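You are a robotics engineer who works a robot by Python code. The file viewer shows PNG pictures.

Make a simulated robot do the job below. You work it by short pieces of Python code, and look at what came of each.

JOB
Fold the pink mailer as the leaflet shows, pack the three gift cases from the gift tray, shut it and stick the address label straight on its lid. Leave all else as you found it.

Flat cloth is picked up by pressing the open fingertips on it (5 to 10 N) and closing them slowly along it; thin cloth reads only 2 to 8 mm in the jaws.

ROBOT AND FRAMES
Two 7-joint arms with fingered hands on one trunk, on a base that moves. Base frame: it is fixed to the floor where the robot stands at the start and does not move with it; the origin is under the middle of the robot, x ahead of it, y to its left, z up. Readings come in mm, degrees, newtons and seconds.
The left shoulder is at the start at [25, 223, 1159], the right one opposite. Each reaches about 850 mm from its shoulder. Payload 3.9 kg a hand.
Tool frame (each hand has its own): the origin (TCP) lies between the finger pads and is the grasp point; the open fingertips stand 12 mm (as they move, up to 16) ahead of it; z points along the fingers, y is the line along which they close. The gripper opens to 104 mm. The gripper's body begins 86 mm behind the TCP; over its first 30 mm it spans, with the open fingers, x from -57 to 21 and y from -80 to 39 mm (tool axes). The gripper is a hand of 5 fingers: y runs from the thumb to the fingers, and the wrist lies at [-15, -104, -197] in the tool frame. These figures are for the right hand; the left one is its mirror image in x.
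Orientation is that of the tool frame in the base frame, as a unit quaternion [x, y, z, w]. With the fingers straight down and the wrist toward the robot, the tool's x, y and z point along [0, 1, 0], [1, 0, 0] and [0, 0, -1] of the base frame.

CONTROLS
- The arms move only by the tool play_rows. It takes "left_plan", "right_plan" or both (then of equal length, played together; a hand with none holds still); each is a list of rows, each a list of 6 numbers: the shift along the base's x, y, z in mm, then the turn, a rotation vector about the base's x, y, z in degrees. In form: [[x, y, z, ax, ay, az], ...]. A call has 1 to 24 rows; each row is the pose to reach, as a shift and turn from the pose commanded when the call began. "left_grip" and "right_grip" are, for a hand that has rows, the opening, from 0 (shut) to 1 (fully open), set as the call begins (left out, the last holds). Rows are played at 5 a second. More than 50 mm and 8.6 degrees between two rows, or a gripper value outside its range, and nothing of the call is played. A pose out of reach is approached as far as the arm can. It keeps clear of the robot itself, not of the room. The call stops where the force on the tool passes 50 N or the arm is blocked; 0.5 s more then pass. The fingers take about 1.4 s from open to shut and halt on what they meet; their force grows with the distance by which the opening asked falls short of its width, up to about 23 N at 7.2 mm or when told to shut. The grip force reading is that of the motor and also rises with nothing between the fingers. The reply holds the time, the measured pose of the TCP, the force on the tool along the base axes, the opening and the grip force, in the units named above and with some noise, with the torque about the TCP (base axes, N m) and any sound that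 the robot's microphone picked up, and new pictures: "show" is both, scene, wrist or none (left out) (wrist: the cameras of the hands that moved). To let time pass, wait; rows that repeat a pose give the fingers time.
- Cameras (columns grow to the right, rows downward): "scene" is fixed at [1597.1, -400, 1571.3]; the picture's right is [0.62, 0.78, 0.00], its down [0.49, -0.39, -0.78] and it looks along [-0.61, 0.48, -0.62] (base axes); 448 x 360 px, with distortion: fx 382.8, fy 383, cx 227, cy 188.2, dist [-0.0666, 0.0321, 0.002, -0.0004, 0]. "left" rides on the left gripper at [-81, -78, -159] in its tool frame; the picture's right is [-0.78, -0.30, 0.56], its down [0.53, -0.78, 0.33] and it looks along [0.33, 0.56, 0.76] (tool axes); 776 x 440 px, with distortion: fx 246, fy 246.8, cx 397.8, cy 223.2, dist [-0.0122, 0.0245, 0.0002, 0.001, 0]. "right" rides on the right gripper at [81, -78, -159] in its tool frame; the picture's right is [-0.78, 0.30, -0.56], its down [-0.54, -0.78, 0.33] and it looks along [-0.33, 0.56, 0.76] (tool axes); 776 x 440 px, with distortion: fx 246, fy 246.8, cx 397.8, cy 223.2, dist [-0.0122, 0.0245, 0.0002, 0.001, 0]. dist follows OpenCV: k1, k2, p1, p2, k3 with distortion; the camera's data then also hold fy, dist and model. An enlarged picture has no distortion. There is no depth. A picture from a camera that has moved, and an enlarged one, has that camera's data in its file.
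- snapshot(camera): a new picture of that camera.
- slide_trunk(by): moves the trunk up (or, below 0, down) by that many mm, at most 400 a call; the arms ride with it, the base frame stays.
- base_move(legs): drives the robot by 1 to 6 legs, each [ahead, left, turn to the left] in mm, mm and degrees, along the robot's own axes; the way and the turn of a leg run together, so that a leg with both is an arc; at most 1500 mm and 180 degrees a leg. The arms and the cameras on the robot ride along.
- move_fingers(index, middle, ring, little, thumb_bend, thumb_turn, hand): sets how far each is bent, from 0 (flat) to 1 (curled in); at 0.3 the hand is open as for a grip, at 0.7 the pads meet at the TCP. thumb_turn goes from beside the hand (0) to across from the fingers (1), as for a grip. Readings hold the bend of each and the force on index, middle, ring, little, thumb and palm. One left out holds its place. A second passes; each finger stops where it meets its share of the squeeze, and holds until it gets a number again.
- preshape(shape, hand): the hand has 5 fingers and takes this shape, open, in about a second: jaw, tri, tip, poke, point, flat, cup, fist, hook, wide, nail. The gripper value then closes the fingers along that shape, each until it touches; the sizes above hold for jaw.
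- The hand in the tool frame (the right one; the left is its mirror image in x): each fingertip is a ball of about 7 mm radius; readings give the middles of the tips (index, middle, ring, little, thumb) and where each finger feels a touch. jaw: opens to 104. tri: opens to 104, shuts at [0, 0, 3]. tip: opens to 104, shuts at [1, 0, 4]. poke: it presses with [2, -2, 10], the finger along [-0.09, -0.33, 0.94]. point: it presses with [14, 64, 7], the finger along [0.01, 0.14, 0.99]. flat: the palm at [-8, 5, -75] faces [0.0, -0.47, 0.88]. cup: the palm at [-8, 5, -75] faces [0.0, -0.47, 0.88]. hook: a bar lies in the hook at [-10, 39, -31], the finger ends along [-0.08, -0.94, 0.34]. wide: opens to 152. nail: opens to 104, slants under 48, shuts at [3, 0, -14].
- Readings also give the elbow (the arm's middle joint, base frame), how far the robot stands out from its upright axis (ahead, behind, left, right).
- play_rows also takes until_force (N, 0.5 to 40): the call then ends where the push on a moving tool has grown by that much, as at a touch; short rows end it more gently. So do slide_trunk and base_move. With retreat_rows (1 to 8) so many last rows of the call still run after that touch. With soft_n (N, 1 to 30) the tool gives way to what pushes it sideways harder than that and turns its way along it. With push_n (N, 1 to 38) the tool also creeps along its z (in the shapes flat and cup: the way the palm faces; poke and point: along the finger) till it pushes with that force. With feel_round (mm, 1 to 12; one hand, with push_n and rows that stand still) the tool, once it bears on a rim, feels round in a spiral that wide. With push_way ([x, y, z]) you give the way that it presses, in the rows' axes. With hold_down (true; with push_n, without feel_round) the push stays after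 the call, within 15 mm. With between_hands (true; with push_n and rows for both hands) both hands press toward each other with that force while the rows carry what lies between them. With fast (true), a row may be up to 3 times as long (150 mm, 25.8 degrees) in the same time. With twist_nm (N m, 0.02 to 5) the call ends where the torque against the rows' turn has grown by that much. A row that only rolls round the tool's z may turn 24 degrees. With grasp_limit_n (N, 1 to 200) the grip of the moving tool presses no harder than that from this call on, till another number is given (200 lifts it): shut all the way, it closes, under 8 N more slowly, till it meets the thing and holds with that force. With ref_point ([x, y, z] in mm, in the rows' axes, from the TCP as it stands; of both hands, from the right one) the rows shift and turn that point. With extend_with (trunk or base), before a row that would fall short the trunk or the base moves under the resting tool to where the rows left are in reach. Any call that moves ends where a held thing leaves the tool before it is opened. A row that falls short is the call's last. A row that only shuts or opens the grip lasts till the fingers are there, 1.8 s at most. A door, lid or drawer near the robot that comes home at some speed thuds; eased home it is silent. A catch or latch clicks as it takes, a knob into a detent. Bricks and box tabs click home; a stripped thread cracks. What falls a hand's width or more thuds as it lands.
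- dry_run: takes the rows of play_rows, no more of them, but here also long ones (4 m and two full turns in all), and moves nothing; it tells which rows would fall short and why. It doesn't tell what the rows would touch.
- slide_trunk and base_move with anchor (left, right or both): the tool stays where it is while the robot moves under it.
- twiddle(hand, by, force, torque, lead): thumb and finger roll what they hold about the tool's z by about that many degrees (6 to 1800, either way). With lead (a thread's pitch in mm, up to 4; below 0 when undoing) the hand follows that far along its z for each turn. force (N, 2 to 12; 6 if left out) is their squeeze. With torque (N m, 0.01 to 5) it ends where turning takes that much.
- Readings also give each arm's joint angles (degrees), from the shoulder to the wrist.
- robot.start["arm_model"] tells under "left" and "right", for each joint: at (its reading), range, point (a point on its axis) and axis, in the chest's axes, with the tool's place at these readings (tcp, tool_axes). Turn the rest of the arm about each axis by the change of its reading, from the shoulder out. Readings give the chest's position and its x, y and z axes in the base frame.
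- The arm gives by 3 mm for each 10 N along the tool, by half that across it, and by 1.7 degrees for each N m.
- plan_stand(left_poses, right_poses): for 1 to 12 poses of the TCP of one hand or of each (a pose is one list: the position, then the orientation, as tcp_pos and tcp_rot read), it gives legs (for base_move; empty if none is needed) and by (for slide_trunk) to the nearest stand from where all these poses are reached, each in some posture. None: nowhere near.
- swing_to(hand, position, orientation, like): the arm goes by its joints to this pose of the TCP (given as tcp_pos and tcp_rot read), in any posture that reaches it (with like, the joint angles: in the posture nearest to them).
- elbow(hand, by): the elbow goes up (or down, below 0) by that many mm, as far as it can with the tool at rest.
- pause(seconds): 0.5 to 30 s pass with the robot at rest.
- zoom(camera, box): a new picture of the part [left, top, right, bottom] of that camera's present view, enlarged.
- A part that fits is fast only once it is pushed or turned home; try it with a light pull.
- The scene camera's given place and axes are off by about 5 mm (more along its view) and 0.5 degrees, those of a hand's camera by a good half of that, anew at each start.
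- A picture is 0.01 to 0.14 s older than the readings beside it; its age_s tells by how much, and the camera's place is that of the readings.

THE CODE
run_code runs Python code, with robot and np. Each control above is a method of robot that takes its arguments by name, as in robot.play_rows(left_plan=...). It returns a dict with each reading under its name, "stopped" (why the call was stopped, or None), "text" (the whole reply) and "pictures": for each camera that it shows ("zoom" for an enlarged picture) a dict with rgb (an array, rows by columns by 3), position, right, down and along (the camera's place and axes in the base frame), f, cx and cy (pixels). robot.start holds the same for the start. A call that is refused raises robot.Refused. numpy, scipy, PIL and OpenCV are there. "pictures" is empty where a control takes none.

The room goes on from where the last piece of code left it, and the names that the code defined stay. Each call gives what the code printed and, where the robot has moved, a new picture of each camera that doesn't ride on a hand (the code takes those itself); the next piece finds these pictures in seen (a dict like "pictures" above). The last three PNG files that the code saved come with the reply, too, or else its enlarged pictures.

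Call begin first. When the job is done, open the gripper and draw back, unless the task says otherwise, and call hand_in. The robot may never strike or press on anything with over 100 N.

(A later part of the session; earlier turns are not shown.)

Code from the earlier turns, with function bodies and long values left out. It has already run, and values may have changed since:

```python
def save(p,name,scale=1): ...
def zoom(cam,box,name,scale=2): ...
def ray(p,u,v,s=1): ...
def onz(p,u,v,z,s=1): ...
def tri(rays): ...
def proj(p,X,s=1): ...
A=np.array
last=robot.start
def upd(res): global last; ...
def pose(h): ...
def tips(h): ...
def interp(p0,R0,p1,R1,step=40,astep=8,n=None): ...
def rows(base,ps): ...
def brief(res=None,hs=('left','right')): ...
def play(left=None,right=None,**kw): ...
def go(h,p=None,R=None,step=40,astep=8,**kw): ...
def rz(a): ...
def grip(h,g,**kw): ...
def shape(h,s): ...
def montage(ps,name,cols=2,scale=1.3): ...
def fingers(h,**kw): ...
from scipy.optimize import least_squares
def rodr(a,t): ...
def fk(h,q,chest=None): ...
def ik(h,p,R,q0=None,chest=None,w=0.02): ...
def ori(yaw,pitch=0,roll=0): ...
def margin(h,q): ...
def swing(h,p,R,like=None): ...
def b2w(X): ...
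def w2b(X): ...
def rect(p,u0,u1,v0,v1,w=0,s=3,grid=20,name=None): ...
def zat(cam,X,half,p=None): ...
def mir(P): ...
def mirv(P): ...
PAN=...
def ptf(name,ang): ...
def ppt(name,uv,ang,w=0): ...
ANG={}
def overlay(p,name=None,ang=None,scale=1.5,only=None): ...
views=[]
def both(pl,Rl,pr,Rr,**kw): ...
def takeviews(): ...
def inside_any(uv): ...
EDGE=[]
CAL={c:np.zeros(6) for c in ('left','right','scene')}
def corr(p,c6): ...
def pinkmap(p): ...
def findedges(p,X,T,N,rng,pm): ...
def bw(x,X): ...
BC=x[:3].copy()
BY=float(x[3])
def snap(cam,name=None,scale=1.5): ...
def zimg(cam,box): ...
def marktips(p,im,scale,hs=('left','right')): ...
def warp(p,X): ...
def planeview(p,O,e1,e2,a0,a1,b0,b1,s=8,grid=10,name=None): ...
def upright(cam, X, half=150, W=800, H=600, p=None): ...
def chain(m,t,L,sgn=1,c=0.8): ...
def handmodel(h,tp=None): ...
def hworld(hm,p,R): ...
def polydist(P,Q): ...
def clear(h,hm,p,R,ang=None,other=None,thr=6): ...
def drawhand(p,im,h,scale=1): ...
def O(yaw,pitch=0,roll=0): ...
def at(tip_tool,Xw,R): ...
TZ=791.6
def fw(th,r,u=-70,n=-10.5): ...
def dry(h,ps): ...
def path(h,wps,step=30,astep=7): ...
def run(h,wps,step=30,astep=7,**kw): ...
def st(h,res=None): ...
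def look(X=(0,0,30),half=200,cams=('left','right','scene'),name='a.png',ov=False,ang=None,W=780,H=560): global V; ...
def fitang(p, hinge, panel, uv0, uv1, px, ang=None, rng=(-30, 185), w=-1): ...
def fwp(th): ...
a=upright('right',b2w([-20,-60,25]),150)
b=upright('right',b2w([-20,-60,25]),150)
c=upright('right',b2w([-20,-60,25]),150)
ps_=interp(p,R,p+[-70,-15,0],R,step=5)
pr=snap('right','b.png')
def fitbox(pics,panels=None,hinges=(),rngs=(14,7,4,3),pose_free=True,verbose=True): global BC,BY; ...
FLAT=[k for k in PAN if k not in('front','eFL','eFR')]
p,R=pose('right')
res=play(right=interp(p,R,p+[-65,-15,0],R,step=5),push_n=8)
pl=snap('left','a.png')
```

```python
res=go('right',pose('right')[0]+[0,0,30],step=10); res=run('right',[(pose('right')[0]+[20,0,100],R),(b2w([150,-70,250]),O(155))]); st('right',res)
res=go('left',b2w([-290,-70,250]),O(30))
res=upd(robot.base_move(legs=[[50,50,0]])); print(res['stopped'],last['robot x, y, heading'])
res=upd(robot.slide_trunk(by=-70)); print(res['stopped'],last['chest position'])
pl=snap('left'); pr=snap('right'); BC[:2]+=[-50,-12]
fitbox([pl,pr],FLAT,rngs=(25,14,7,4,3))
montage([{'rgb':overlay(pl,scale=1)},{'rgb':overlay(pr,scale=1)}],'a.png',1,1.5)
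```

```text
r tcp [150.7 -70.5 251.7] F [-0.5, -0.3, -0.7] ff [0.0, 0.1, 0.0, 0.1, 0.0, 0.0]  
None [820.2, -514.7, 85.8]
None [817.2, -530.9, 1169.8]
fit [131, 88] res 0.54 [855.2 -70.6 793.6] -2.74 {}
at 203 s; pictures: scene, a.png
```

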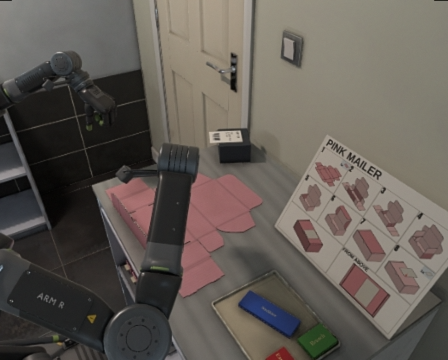

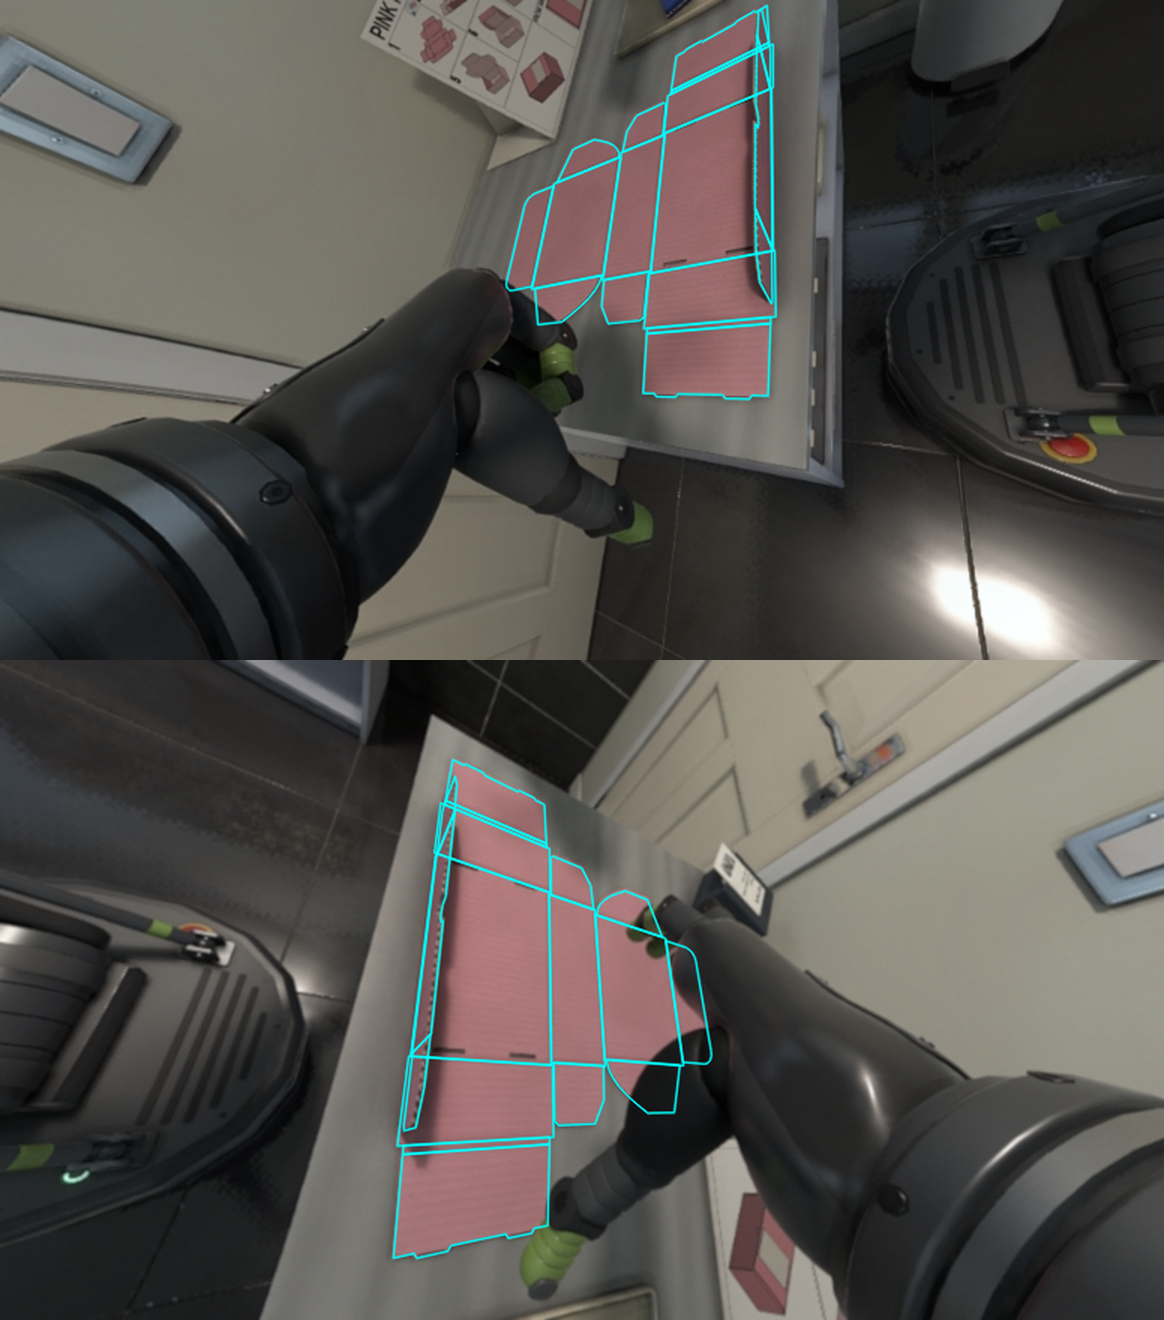

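```python
def hold(h,X,R,n=12,above=60):
    run(h,[(X+[0,0,above],R)]); go(h,X+[0,0,8],R,step=15); res=go(h,X+[0,0,-10],R,step=3,until_force=2.5)
    res=upd(robot.play_rows(**{h+'_plan':[[0]*6]*7},push_n=n,hold_down=True)); st(h,res); return res
hold('right',b2w([3,-12,-8]),O(175,1))
shape('left','nail'); grip('left',0.44); upd(robot.pause(seconds=1.5)); fingers('left',index=0); upd(robot.pause(seconds=2))
print(last['left_fingertips']); hmL=handmodel('left'); hmR=handmodel('right'); TN=A(last['left_fingertips'][4])
for X,yaw in (([-175,205,25],10),([-165,168,25],33)):
    R=O(yaw); dry('left',[(at(TN,b2w(X),R)+[0,0,60],R),(at(TN,b2w(X),R)-[0,0,18],R)]); print(ik('left',at(TN,b2w(X),R),R),clear('left',hmL,at(TN,b2w(X),R),R,None,(hmR,*pose('right'))))
```

```text
r tcp [  3.3 -12.2  -9.6] F [1.7, -0.6, 11.5] ff [0.1, 5.4, 0.1, 0.0, 6.2, 0.0]  
[[-11.3, 90.6, -19.5], [9.3, -3.3, -47.3], [25.9, -6.7, -54.6], [37.0, -8.6, -62.0], [-1.0, -29.5, -14.3]]
left hand would fall short: row 1, 2 (row 1: the arm is stretched; short by 3.0 mm and 0.0 degrees; the last pose is in reach with the trunk moved by -150.0 mm; with extend_with the robot looks for a place from which the rows are in reach)
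(array([ 74.8,   4.9, -47. ,   7.5,  85. , -70.1, -88.7]), 11.335124595643657) 
every row is in reach
(array([ 58.3,  18.9, -44.1,  51.6,  69.1, -63.5, -42.8]), 0.02343718556124954)
at 218 s; pictures: scene
```

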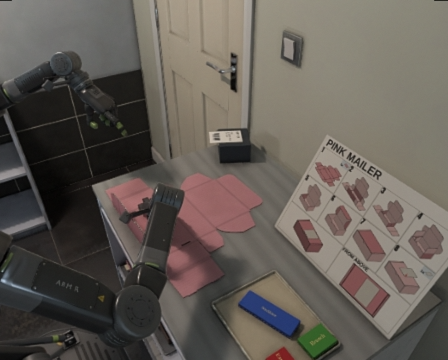

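```python
R=O(32,1); dirv=rz(32+BY).apply([1,0,0]); X0=b2w([-150,183,0])-dirv*20
run('left',[(at(TN,X0+[0,0,90],R),R),(at(TN,X0+[0,0,18],R),R)])
res=go('left',at(TN,X0+[0,0,0],R),R,step=2,until_force=2); st('left',res); print(w2b(tips('left')),last['left_touch'])
res=upd(robot.play_rows(left_plan=[[0]*6]*5,push_n=2.5)); st('left',res); print(w2b(tips('left'))[4],last['left_touch'])
for k in range(5):
    p,R_=pose('left'); res=play(left=interp(p,R_,p+dirv*4,R_,step=2),push_n=2.5); st('left',res); print(w2b(tips('left'))[4],last['left_touch'][4])
look((-150,183,5),60,cams=('left','scene'))
```

```text
l tcp [-142.   189.2   -9.8] F [-0.1, 0.0, 0.4] ff [0.1, 0.0, 0.0, 0.0, 0.5, 0.0] stopped in row 10 (left hand): the force on the tool changed by as much as was asked; the commanded pose now lies on the row's line, as far along as the tool got 
[[ -54.1  229.7   16.5]
 [-150.2  195.    37.5]
 [-162.   207.2   44.7]
 [-169.5  215.6   52.1]
 [-168.1  171.7    2.7]] [None, None, None, None, [3.1, -25.3, -5.7]]
l tcp [-142.3  189.1  -10.1] F [0.5, -0.7, 2.2] ff [0.0, 0.0, 0.0, 0.1, 2.3, 0.1]  
[-166.8  172.4    3.9] [None, None, None, None, [2.4, -24.6, -6.3]]
l tcp [-138.5  190.1   -9.5] F [-0.9, -1.3, 2.4] ff [0.0, 0.0, 0.1, 0.0, 2.7, 0.0]  
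[-164.3  172.8    3.5] [3.5, -24.6, -6.3]
l tcp [-134.3  192.2   -9.2] F [-1.1, -0.9, 2.1] ff [0.0, 0.0, 0.1, 0.0, 2.0, 0.0]  
[-160.1  174.9    3.8] [3.0, -25.3, -5.9]
l tcp [-131.1  195.1   -9.5] F [-1.5, -1.4, 2.7] ff [0.0, 0.0, 0.0, 0.0, 2.8, 0.1]  
[-156.9  177.9    3.5] [3.2, -24.8, -5.6]
l tcp [-129.   196.6   -8.2] F [-3.9, -1.2, 4.9] ff [0.0, 0.0, 0.0, 0.0, 5.0, 0.0]  
[-154.7  179.4    4.7] [0.9, -25.5, -6.6]
l tcp [-127.3  198.8   -8.9] F [-3.7, -1.0, 1.9] ff [0.0, 0.0, 0.1, 0.0, 4.6, 0.1]  
[-153.   181.5    4. ] [-0.6, -26.3, -7.2]
at 230 s; pictures: scene, a.png
```

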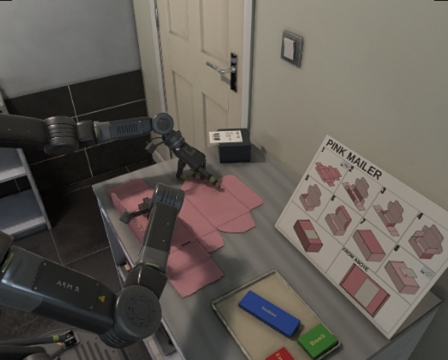

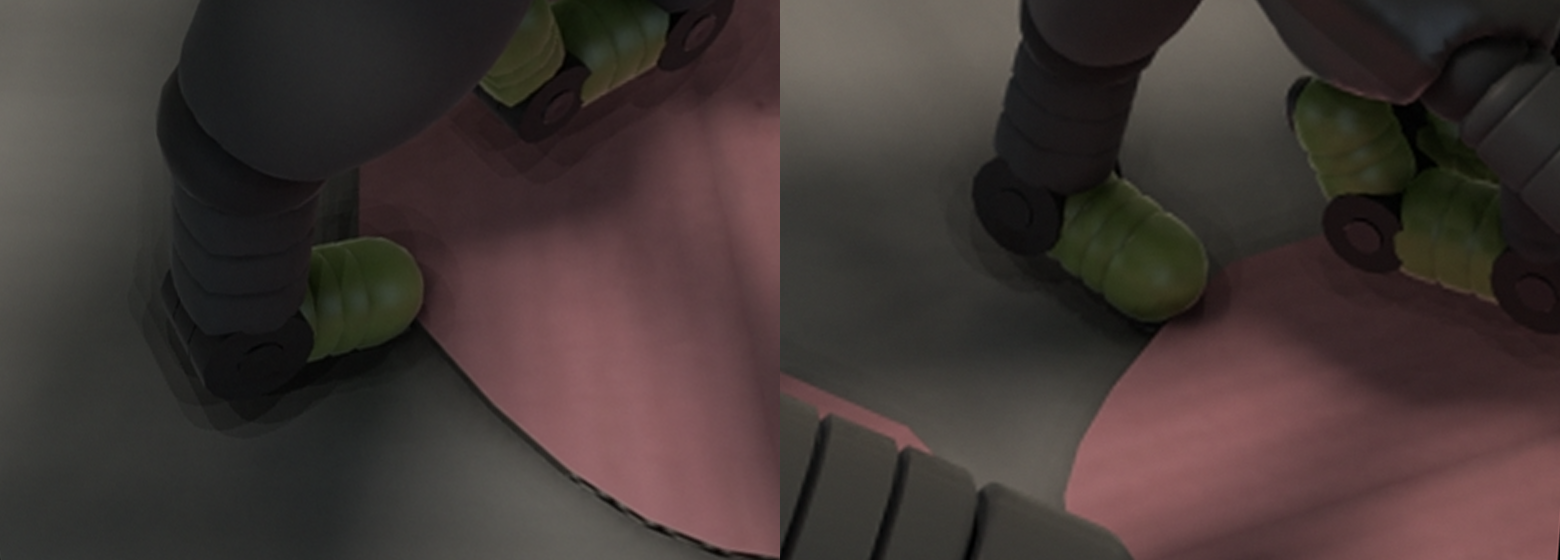

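```python
p,R_=pose('left')
res=upd(robot.play_rows(left_plan=[[*(dirv[:2]*0.25*k),1.5*k,0,0,0] for k in range(1,8)])); st('left',res); print(w2b(tips('left'))[4],last['left_touch'][4])
look((-150,183,5),60,cams=('left','scene'))
```

```text
l tcp [-124.2  199.8   -0.2] F [-2.1, -1.1, -0.3] ff [0.1, 0.1, 0.1, 0.0, 2.6, 0.1]  
[-149.8  181.5   13.2] [2.7, -27.6, -6.7]
at 232 s; pictures: scene, a.png
```

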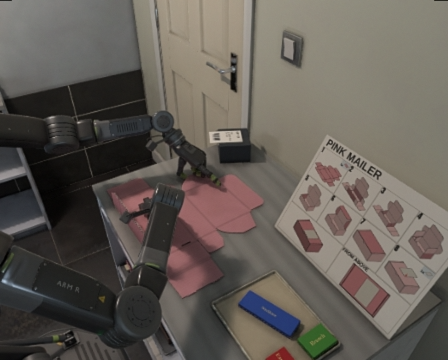

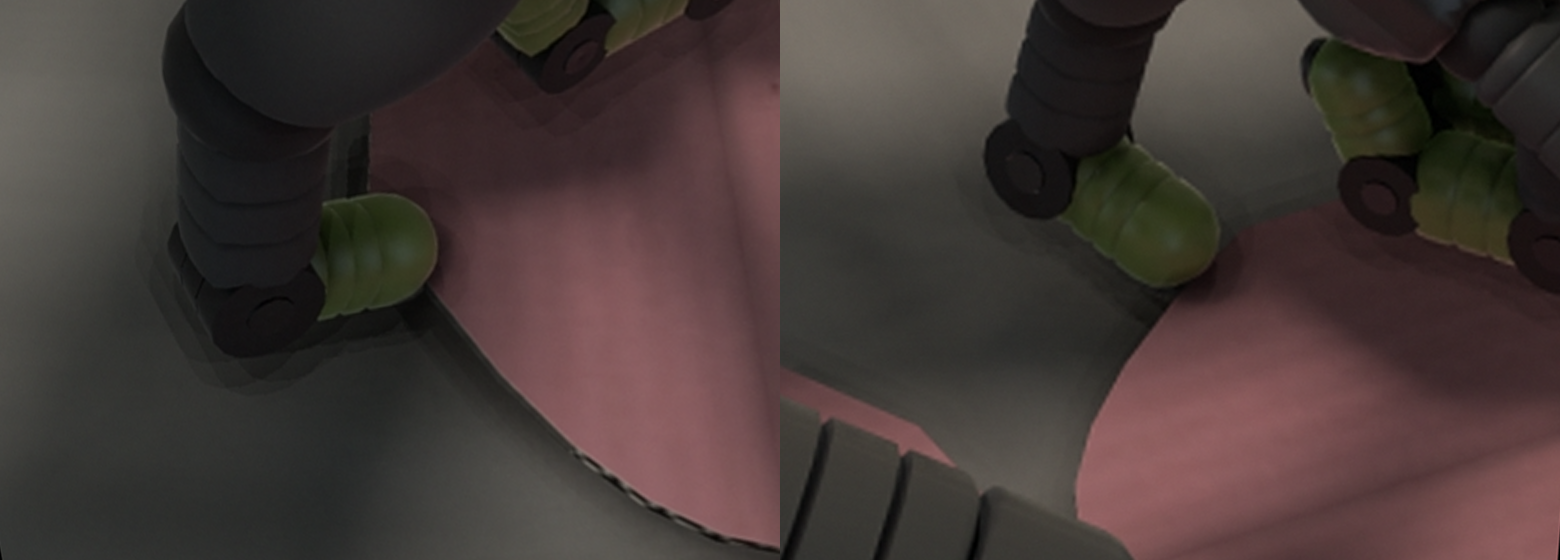

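```python
for j in range(4):
    res=upd(robot.play_rows(left_plan=[[*(dirv[:2]*0.45*k),1.5*k,0,0,0] for k in range(1,7)],push_n=2.2,push_way=[float(a) for a in dirv])); st('left',res); print(w2b(tips('left'))[4],last['left_touch'][4])
    if last['left_finger forces'][4]<0.4: break
look((-120,183,25),130,cams=('left','scene','right'),ov=True)
```

```text
l tcp [-120.2  202.2   10.4] F [0.4, -0.2, -0.5] ff [0.1, 0.0, 0.0, 0.0, 0.0, 0.0]  
[-146.8  184.9   24.1] [2.7, -27.6, -6.7]
at 234 s; pictures: scene, a.png
```

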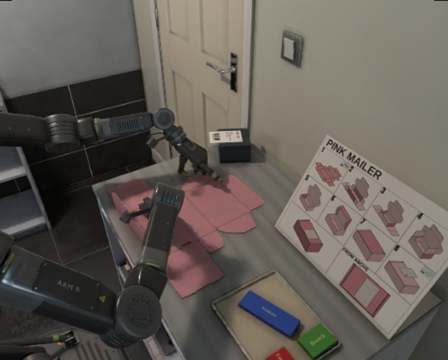

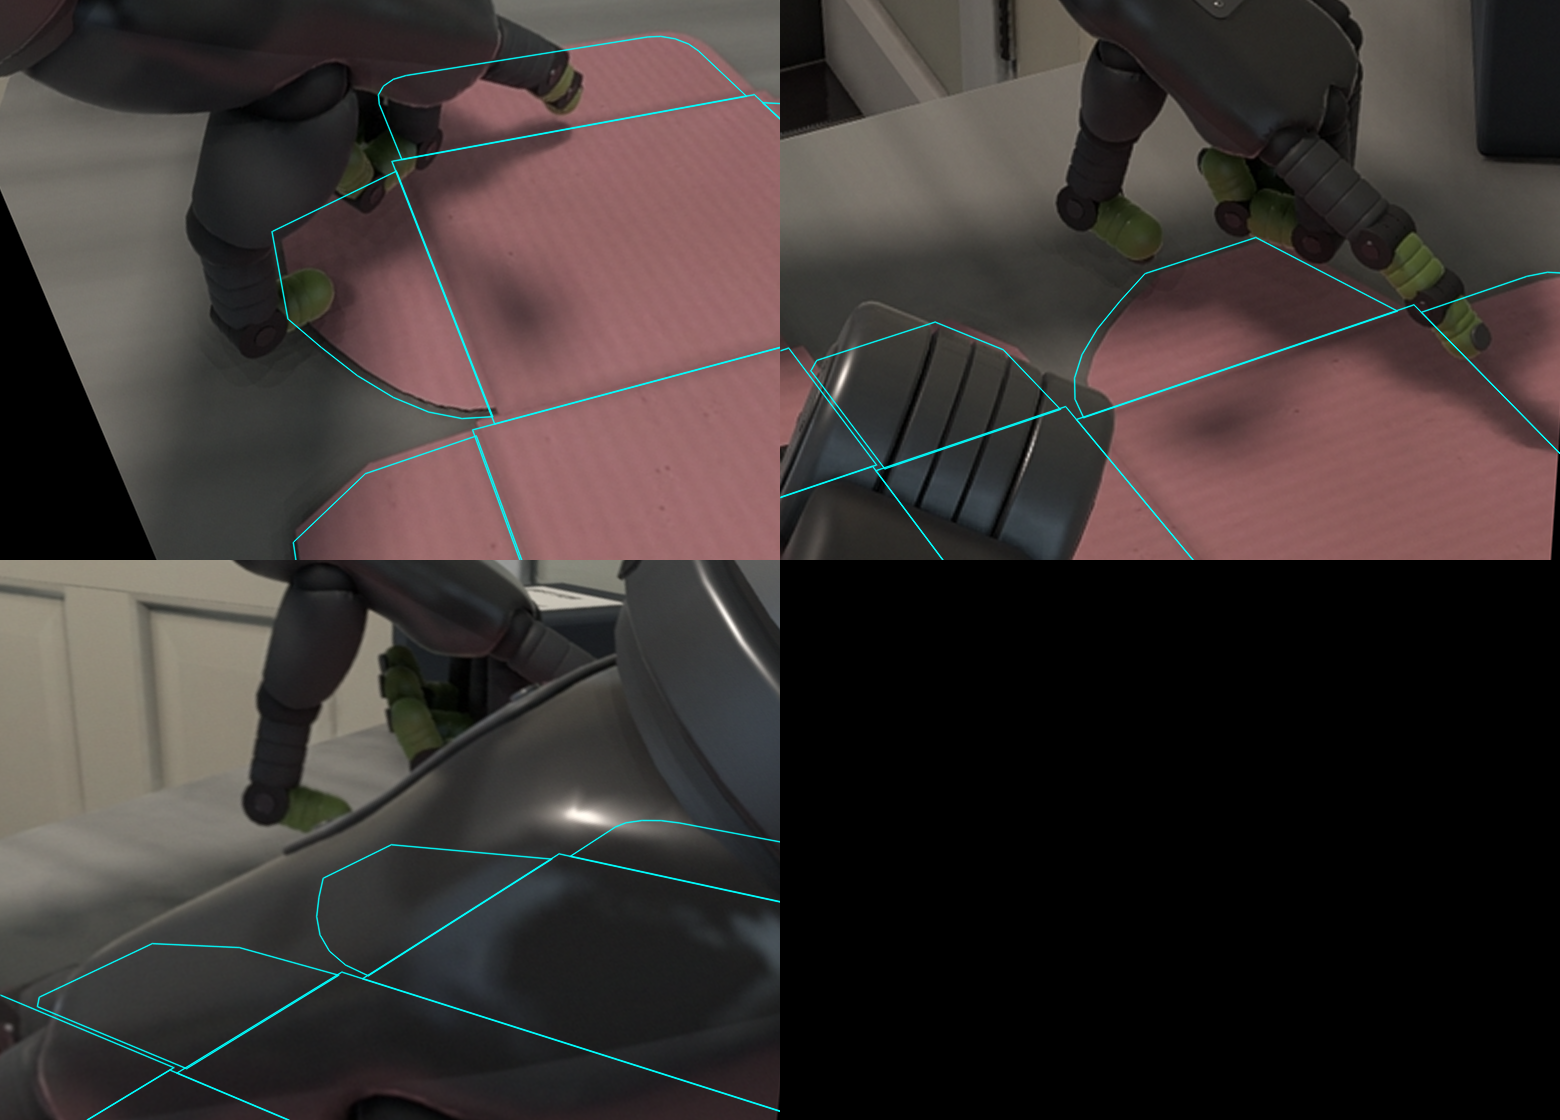

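```python
res=run('left',[(pose('left')[0]+[-20,-10,60],pose('left')[1]),(A([480,-80,1000.]),O(30))]); st('left',res)
res=go('right',pose('right')[0]+[0,0,120],step=20); st('right',res)
shape('right','jaw'); grip('right',0.5)
res=go('right',b2w([150,-60,170]),O(150))
pl=snap('left'); pr=snap('right'); fitbox([pl,pr],FLAT)
hmR=handmodel('right'); G=b2w([50,-67,45]); R=O(90,0)
print(clear('right',hmR,G,R)); dry('right',[(G+[0,0,90],R),(G,R),(G+[-145,10,0],rz(6)*R)])
```

```text
l tcp [-375.8  -29.5  207.9] F [-0.2, 0.4, -0.2] ff [0.0, 0.0, 0.0, 0.0, 0.0, 0.0]  
r tcp [  3.1 -13.3 103.9] F [-0.5, 0.3, 0.7] ff [0.0, 0.1, 0.1, 0.0, 0.1, 0.0]  
fit [123, 80] res 0.14 [854.9 -70.1 793.6] -3.53 {}

every row is in reach
at 243 s; pictures: scene
```

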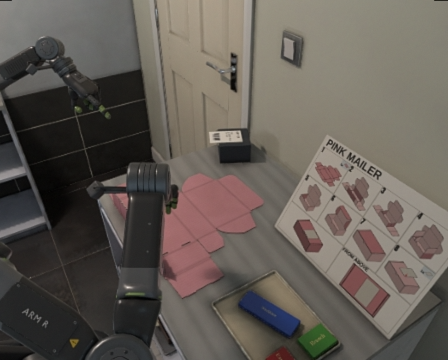

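```python
run('right',[(G+[0,0,70],R),(G,R)],step=25)
res=grip('right',0,grasp_limit_n=8); upd(robot.pause(seconds=0.5)); brief(res,('right',)); print(last['right_touch'])
def carry(h,dB,dyaw,n=None,step=8,**kw):
    # move the held box by dB (world) and dyaw about its centre
    global BC,BY
    p,R=pose(h); n=n or int(max(np.linalg.norm(dB)/step,abs(dyaw)/1.5))+1
    ps_=[(BC+A(dB)*t+rz(dyaw*t).apply(p-BC),rz(dyaw*t)*R) for t in np.arange(1,n+1)/n]
    res=play(**{h:ps_},**kw); BC=BC+A(dB); BY+=dyaw; return res
res=carry('right',[-143,8,0],6); st('right',res)
pl=snap('left'); pr=snap('right'); fitbox([pl,pr],FLAT)
montage([{'rgb':overlay(pl,scale=1)},{'rgb':overlay(pr,scale=1)}],'a.png',1,1.5)
```

```text
t=250 stopped=None
 right p=[900.3, -141.9, 837.6] F=[-0.5, -0.1, 0.5] open=0.1 ff=[4.3, 1.5, 1.0, 0.5, 7.2, 0.0]
[[6.3, 0.2, 3.4], [-10.1, -0.4, 4.2], [-27.1, -0.9, 0.9], [-41.9, -2.4, -12.1], [-0.2, -2.2, 2.9]]
r tcp [ 49.5 -67.9  44.1] F [1.3, -0.7, 2.9] ff [7.3, 0.4, 0.0, 0.0, 7.4, 0.1]  
fit [14, 11] res 0.42 [702.9 -84.6 793.6] -4.87 {}
at 254 s; pictures: scene, a.png
```

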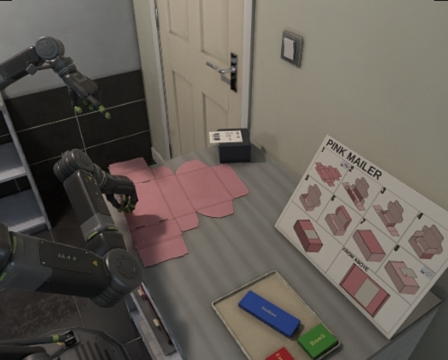

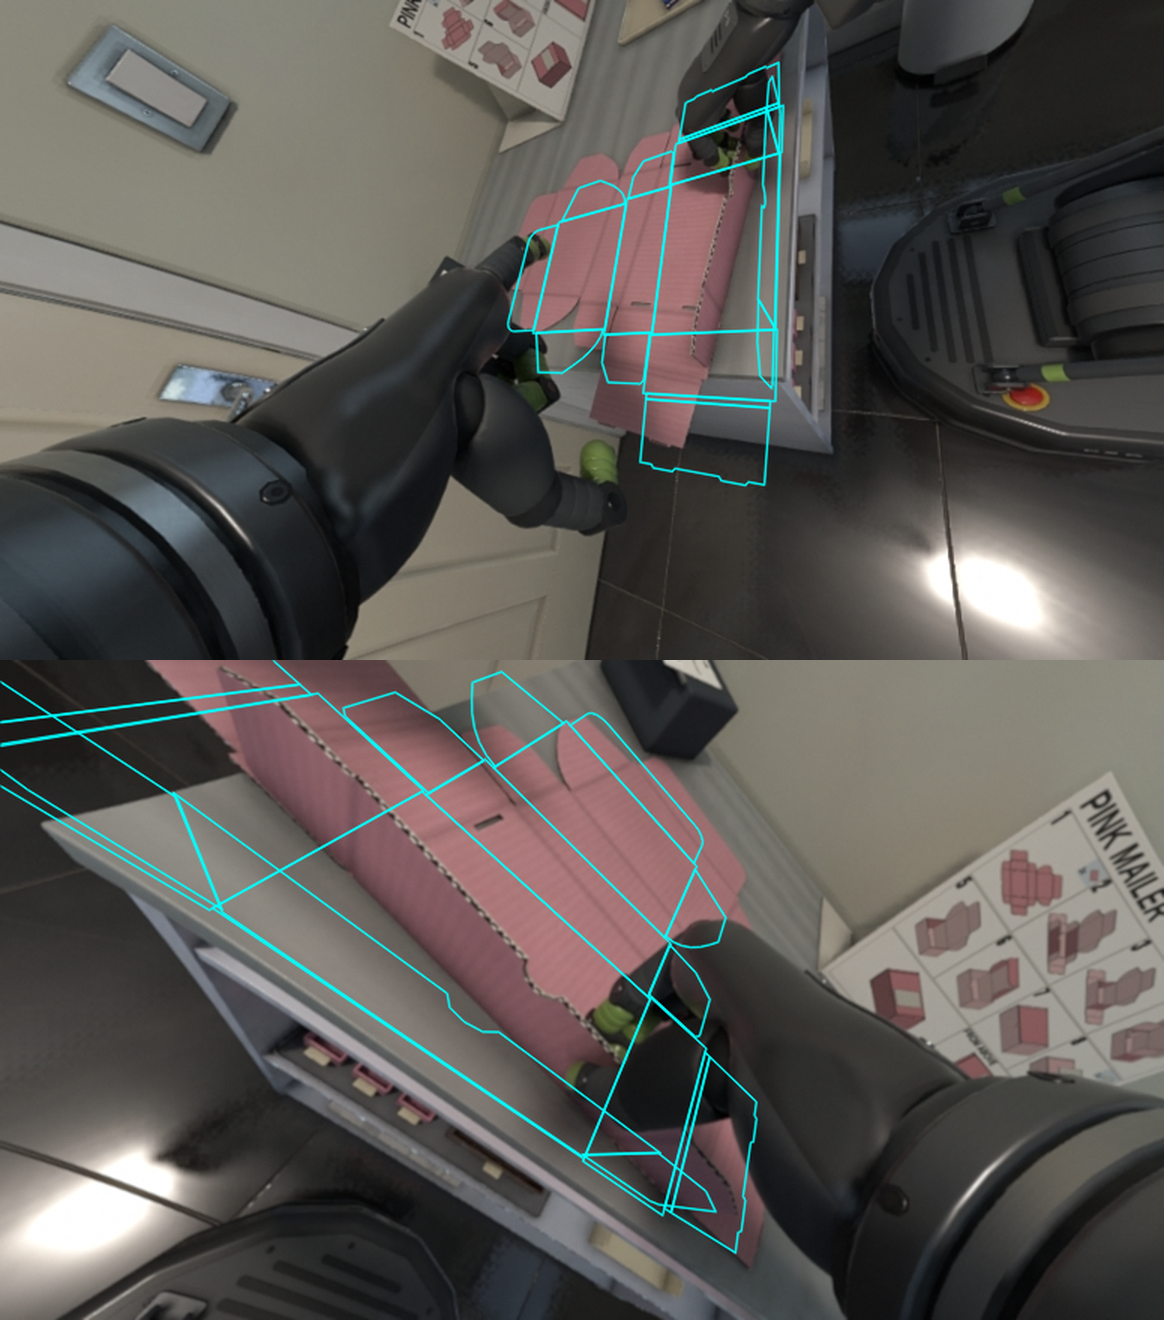

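```python
def posefrom(p,pairs,s=1,ang=None):
    # pairs: [(pixel,(u,v,w))]
    global BC,BY
    Wp=A([onz(p,*px,BC[2]+X[2],s)[:2] for px,X in pairs]); M=A([X[:2] for _,X in pairs],float)
    a=Wp-Wp.mean(0);b=M-M.mean(0); th=np.arctan2((b[:,0]*a[:,1]-b[:,1]*a[:,0]).sum(),(a*b).sum())
    BY=float(np.degrees(th)); BC=A([*(Wp.mean(0)-rz(BY).apply([*M.mean(0),0])[:2]),BC[2]]); print('pose',BC,round(BY,1))
posefrom(pl,[((640,304),(-101.3,35,0)),((690,308),(-101.3,-35,0)),((590,414),(-250.5,60.8,0)),((683,447),(-250.5,-60.8,0)),((592,154),(156.8,237,0))],1.5)
fitbox([pl,pr],FLAT)
rect(pl,-300,200,-150,350,s=2,grid=50,name='a.png')
print(b2w([-157,193,0]),b2w([-157,237,0]),b2w([-107,-67,0]),b2w([-167,100,0]))
```

```text
pose [730.9 -58.8 793.6] -16.4
fit [101, 83] res 0.27 [732.5 -51.  793.6] -14.03 {}
[627.  174.3 793.6] [637.7 217.  793.6] [612.5 -90.1 793.6] [594.8  86.5 793.6]
at 254 s; pictures: a.png
```

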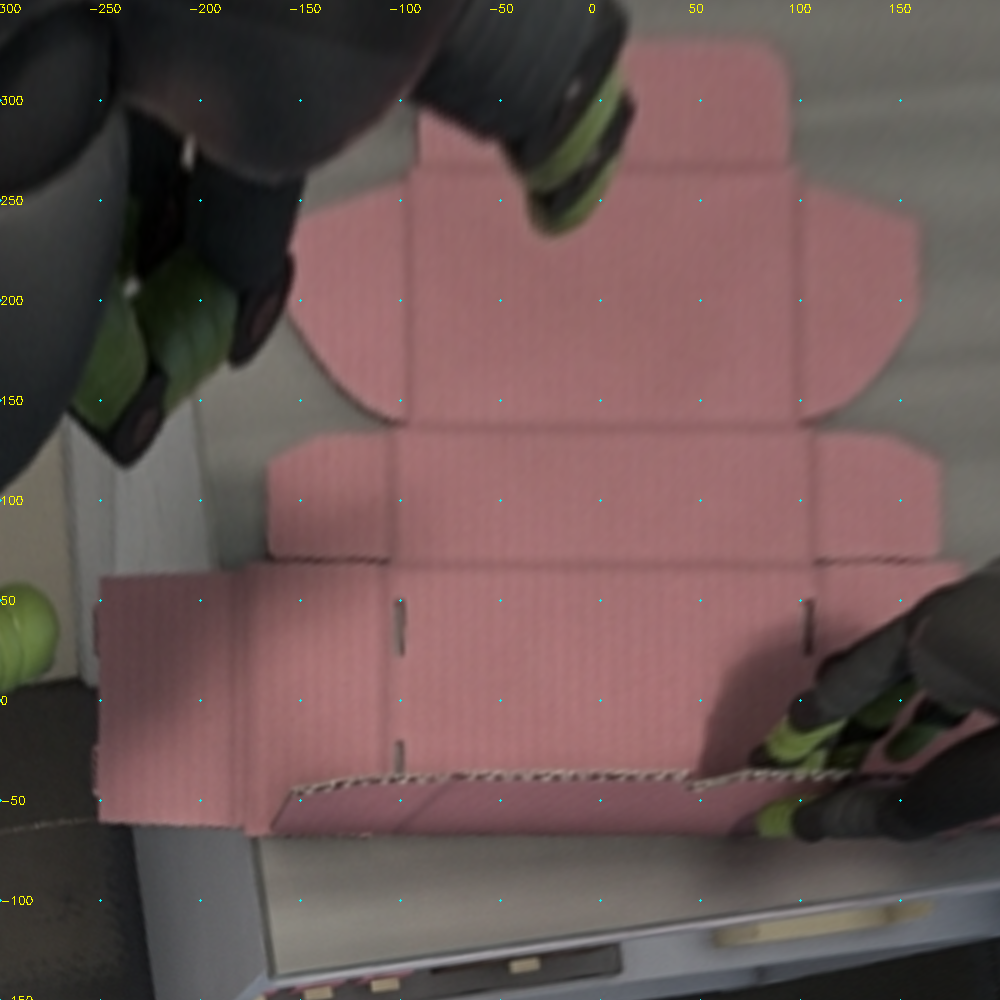

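```python
res=upd(robot.play_rows(right_plan=[[0,0,1.5,0,0,0],[0,0,3,0,0,0],[0,0,3,0,0,0],[0,0,3,0,0,0]],right_grip=0,grasp_limit_n=18)); st('right',res)
p,R=pose('right'); res=play(right=interp(p,R,p+[0,10,0],rz(12)*R,astep=1.5)); st('right',res)
pl=snap('left'); pr=snap('right'); save(pl,'a.png',1.5)
```

```text
r tcp [ 49.2 -66.3  45.5] F [0.5, 0.7, -1.0] ff [11.6, 3.9, 0.6, 0.1, 15.7, 0.0]  
r tcp [ 46.7 -56.3  47.2] F [0.5, -3.5, -0.1] ff [14.8, 1.2, 0.0, 0.0, 18.8, 0.1]
at 257 s; pictures: scene, a.png
```

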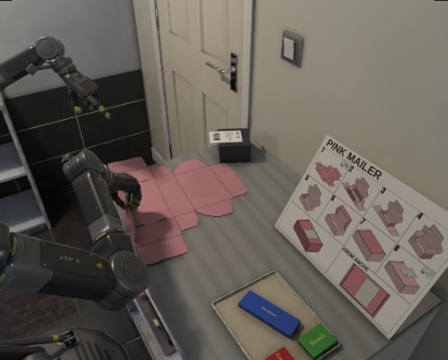

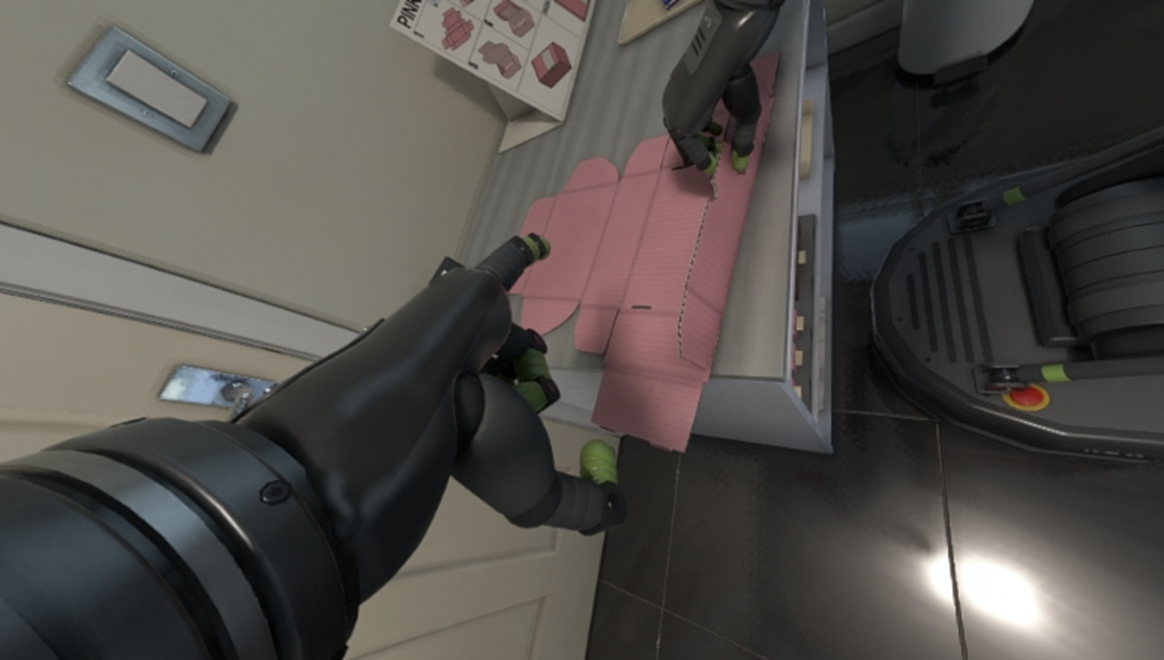

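```python
res=upd(robot.pause(seconds=1.5)); print(res['right_mean force'],res['right_moment'],res['right_touch'])
pl=snap('left'); pr=snap('right'); ps=snap('scene'); fitbox([pl,pr,ps],FLAT)
o=[upright('scene',b2w([-30,320,0]),130),upright('left',b2w([-150,0,0]),130),upright('left',b2w([30,-60,20]),130),upright('right',b2w([-100,-60,20]),130)]
montage(o,'a.png',2,1)
```

```text
[0.83, -2.17, -0.05] [-0.04, -0.04, -0.29] [[7.1, 5.1, 3.9], [-7.3, -2.8, 2.5], None, None, [0.2, -3.0, 4.3]]
fit [103, 76, 121] res 0.21 [729.1 -50.5 793.6] -13.45 {}
at 258 s; pictures: scene, a.png
```

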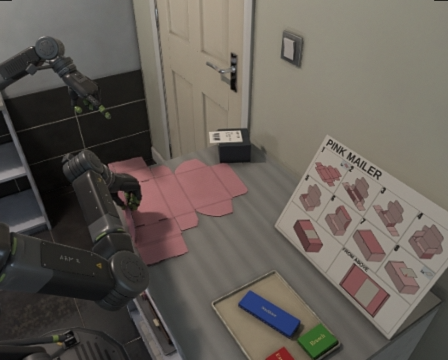

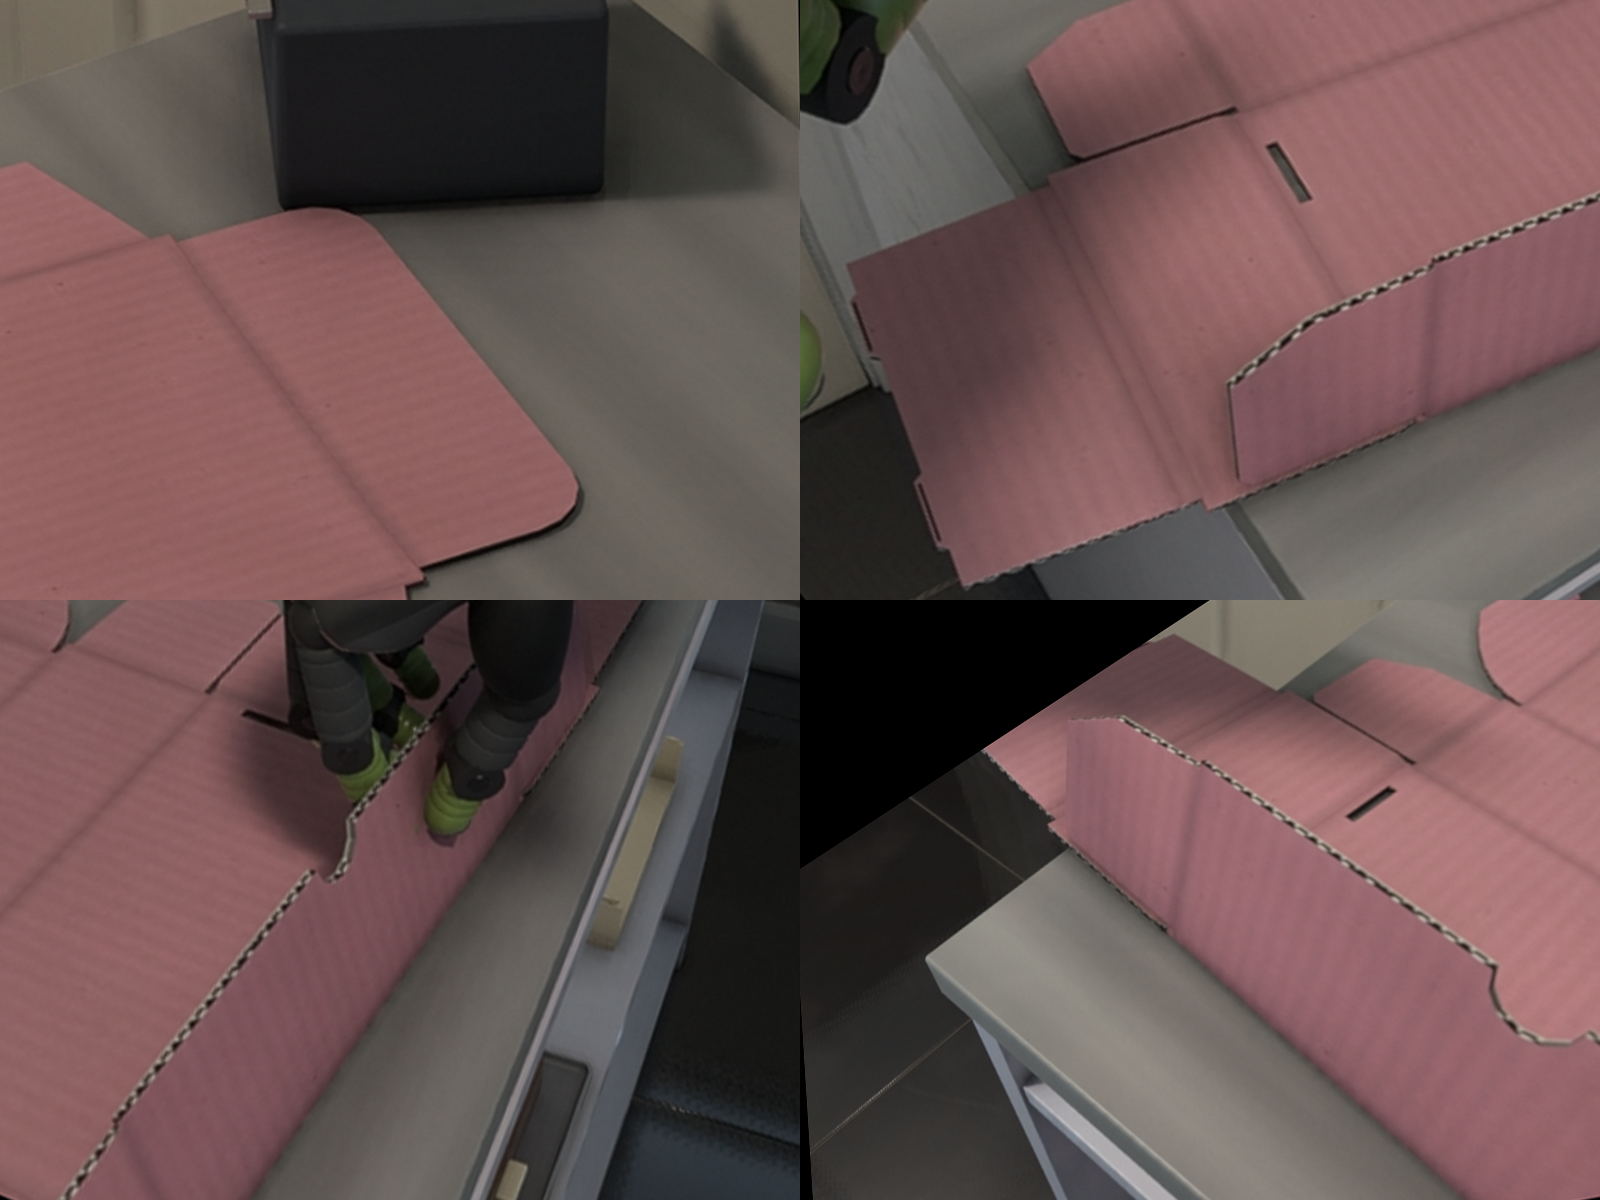

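```python
print(onz(o[0],283,207,TZ),onz(o[0],603,193,TZ))
p0=corr(views[-1][1],CAL['scene'])
im=np.hstack([np.asarray(p0['rgb'])[120:175,195:265],np.asarray(ps['rgb'])[120:175,195:265]]); save({'rgb':im},'a.png',10)
z1=upright('scene',[690,330,850],110); z2=upright('left',[690,330,850],110); montage([z1,z2],'b.png',2,1)
```

```text
[706.3 272.2 791.6] [767.9 361.2 791.6]
at 258 s; pictures: a.png, b.png
```

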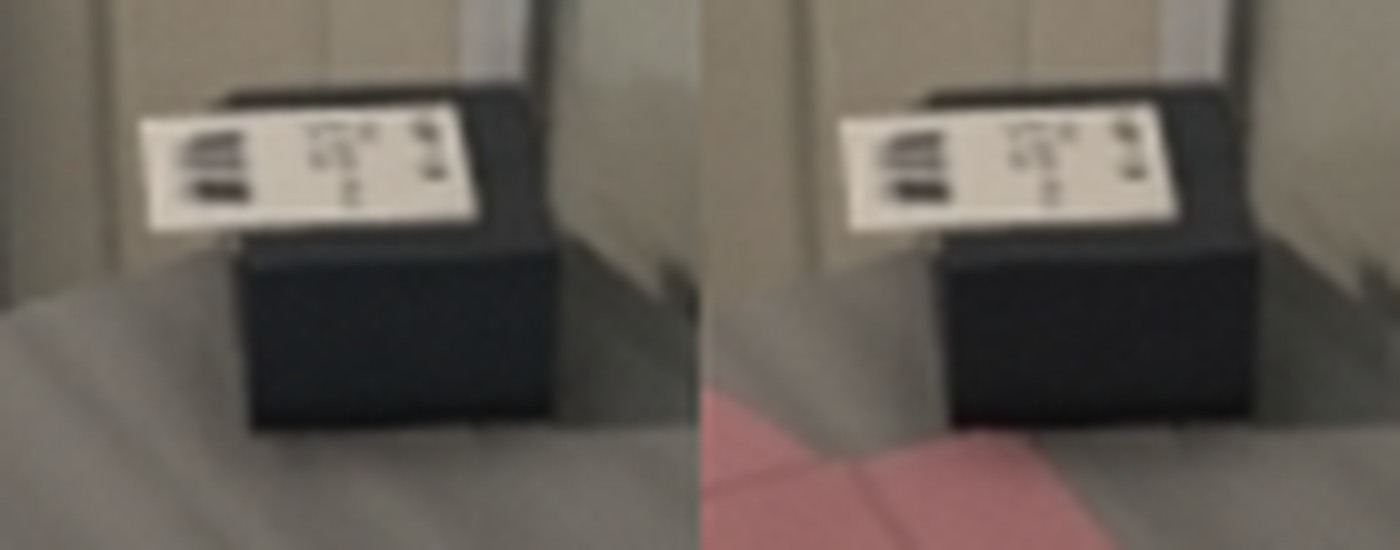

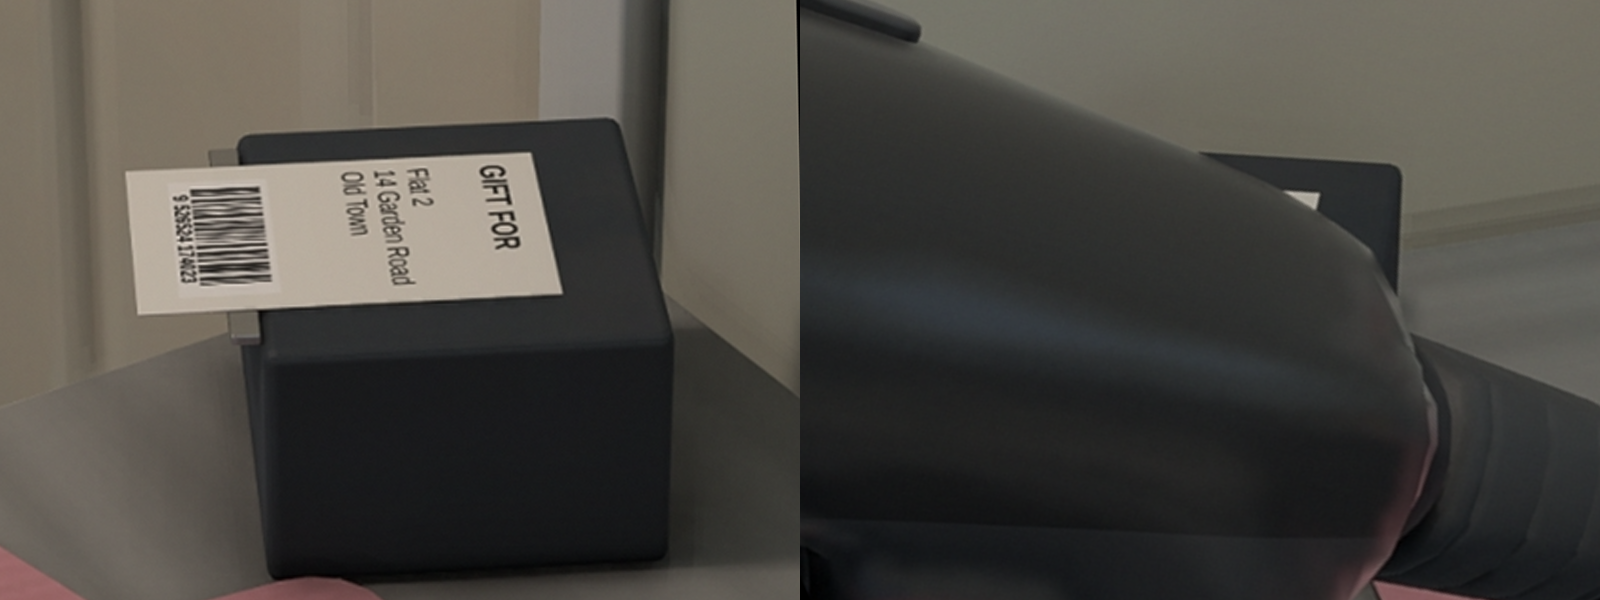

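```python
p,R=pose('right'); R1=ori(78)
res=play(right=interp(p,R,p+[0,-52,0],R1,step=5,astep=3)); st('right',res)
BC[:2]+=[0,-42]; pl=snap('left'); pr=snap('right'); fitbox([pl,pr],FLAT,rngs=(25,14,7,4,3))
res=carry('right',[712-BC[0],-97-BC[1],0],3-BY); st('right',res)
pl=snap('left'); pr=snap('right'); fitbox([pl,pr],FLAT,rngs=(25,14,7,4,3))
overlay(pl,'a.png');
```

```text
r tcp [  60.5 -107.2   47.3] F [-0.2, 0.6, -0.7] ff [10.1, 2.2, 4.3, 0.1, 16.8, 0.0]  
fit [110, 78] res 0.32 [734.7 -92.1 793.6] -15.3 {}
r tcp [ 47.5 -66.7  47.2] F [0.3, 0.1, -0.3] ff [12.4, 1.2, 2.8, 0.1, 16.2, 0.0]  
fit [108, 77] res 0.34 [718.  -93.2 793.6] -2.11 {}
at 264 s; pictures: scene, a.png
```

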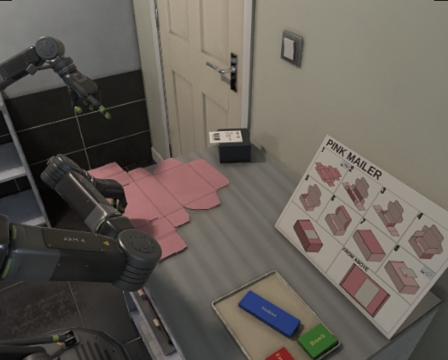

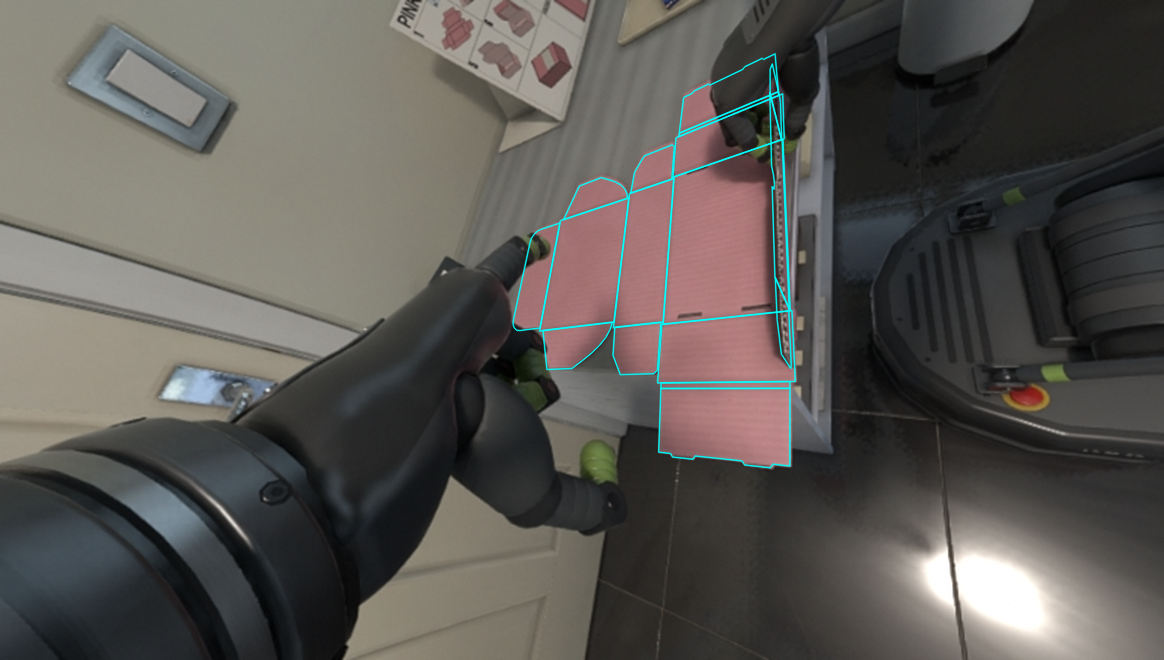

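```python
res=carry('right',[-40,0,0],5); st('right',res)
p,R=pose('right'); res=go('right',p-[0,0,2],R); grip('right',0.45,grasp_limit_n=200); upd(robot.pause(seconds=0.5))
res=go('right',pose('right')[0]+[0,0,90],step=15); st('right',res)
res=go('right',b2w([290,-40,200]),O(150))
res=upd(robot.base_move(legs=[[-12,165,0]])); print(res['stopped'],last['robot x, y, heading'])
res=go('left',b2w([-290,-30,200]),O(30))
pl=snap('left'); pr=snap('right'); fitbox([pl,pr],FLAT,rngs=(25,14,7,4,3))
montage([{'rgb':overlay(pl,scale=1)},{'rgb':overlay(pr,scale=1)}],'a.png',1,1.5)
```

```text
r tcp [ 48.2 -66.6  46.6] F [-1.2, -0.5, 0.1] ff [11.0, 2.1, 3.1, 0.1, 15.0, 0.1]  
r tcp [ 46.9 -66.  135.2] F [1.7, 0.3, 0.6] ff [0.1, 0.0, 0.0, 0.1, 0.1, 0.1]  
None [657.7, -514.2, 86.3]
fit [123, 44] res 0.31 [680.9 -90.4 793.6] 1.45 {}
at 276 s; pictures: scene, a.png
```

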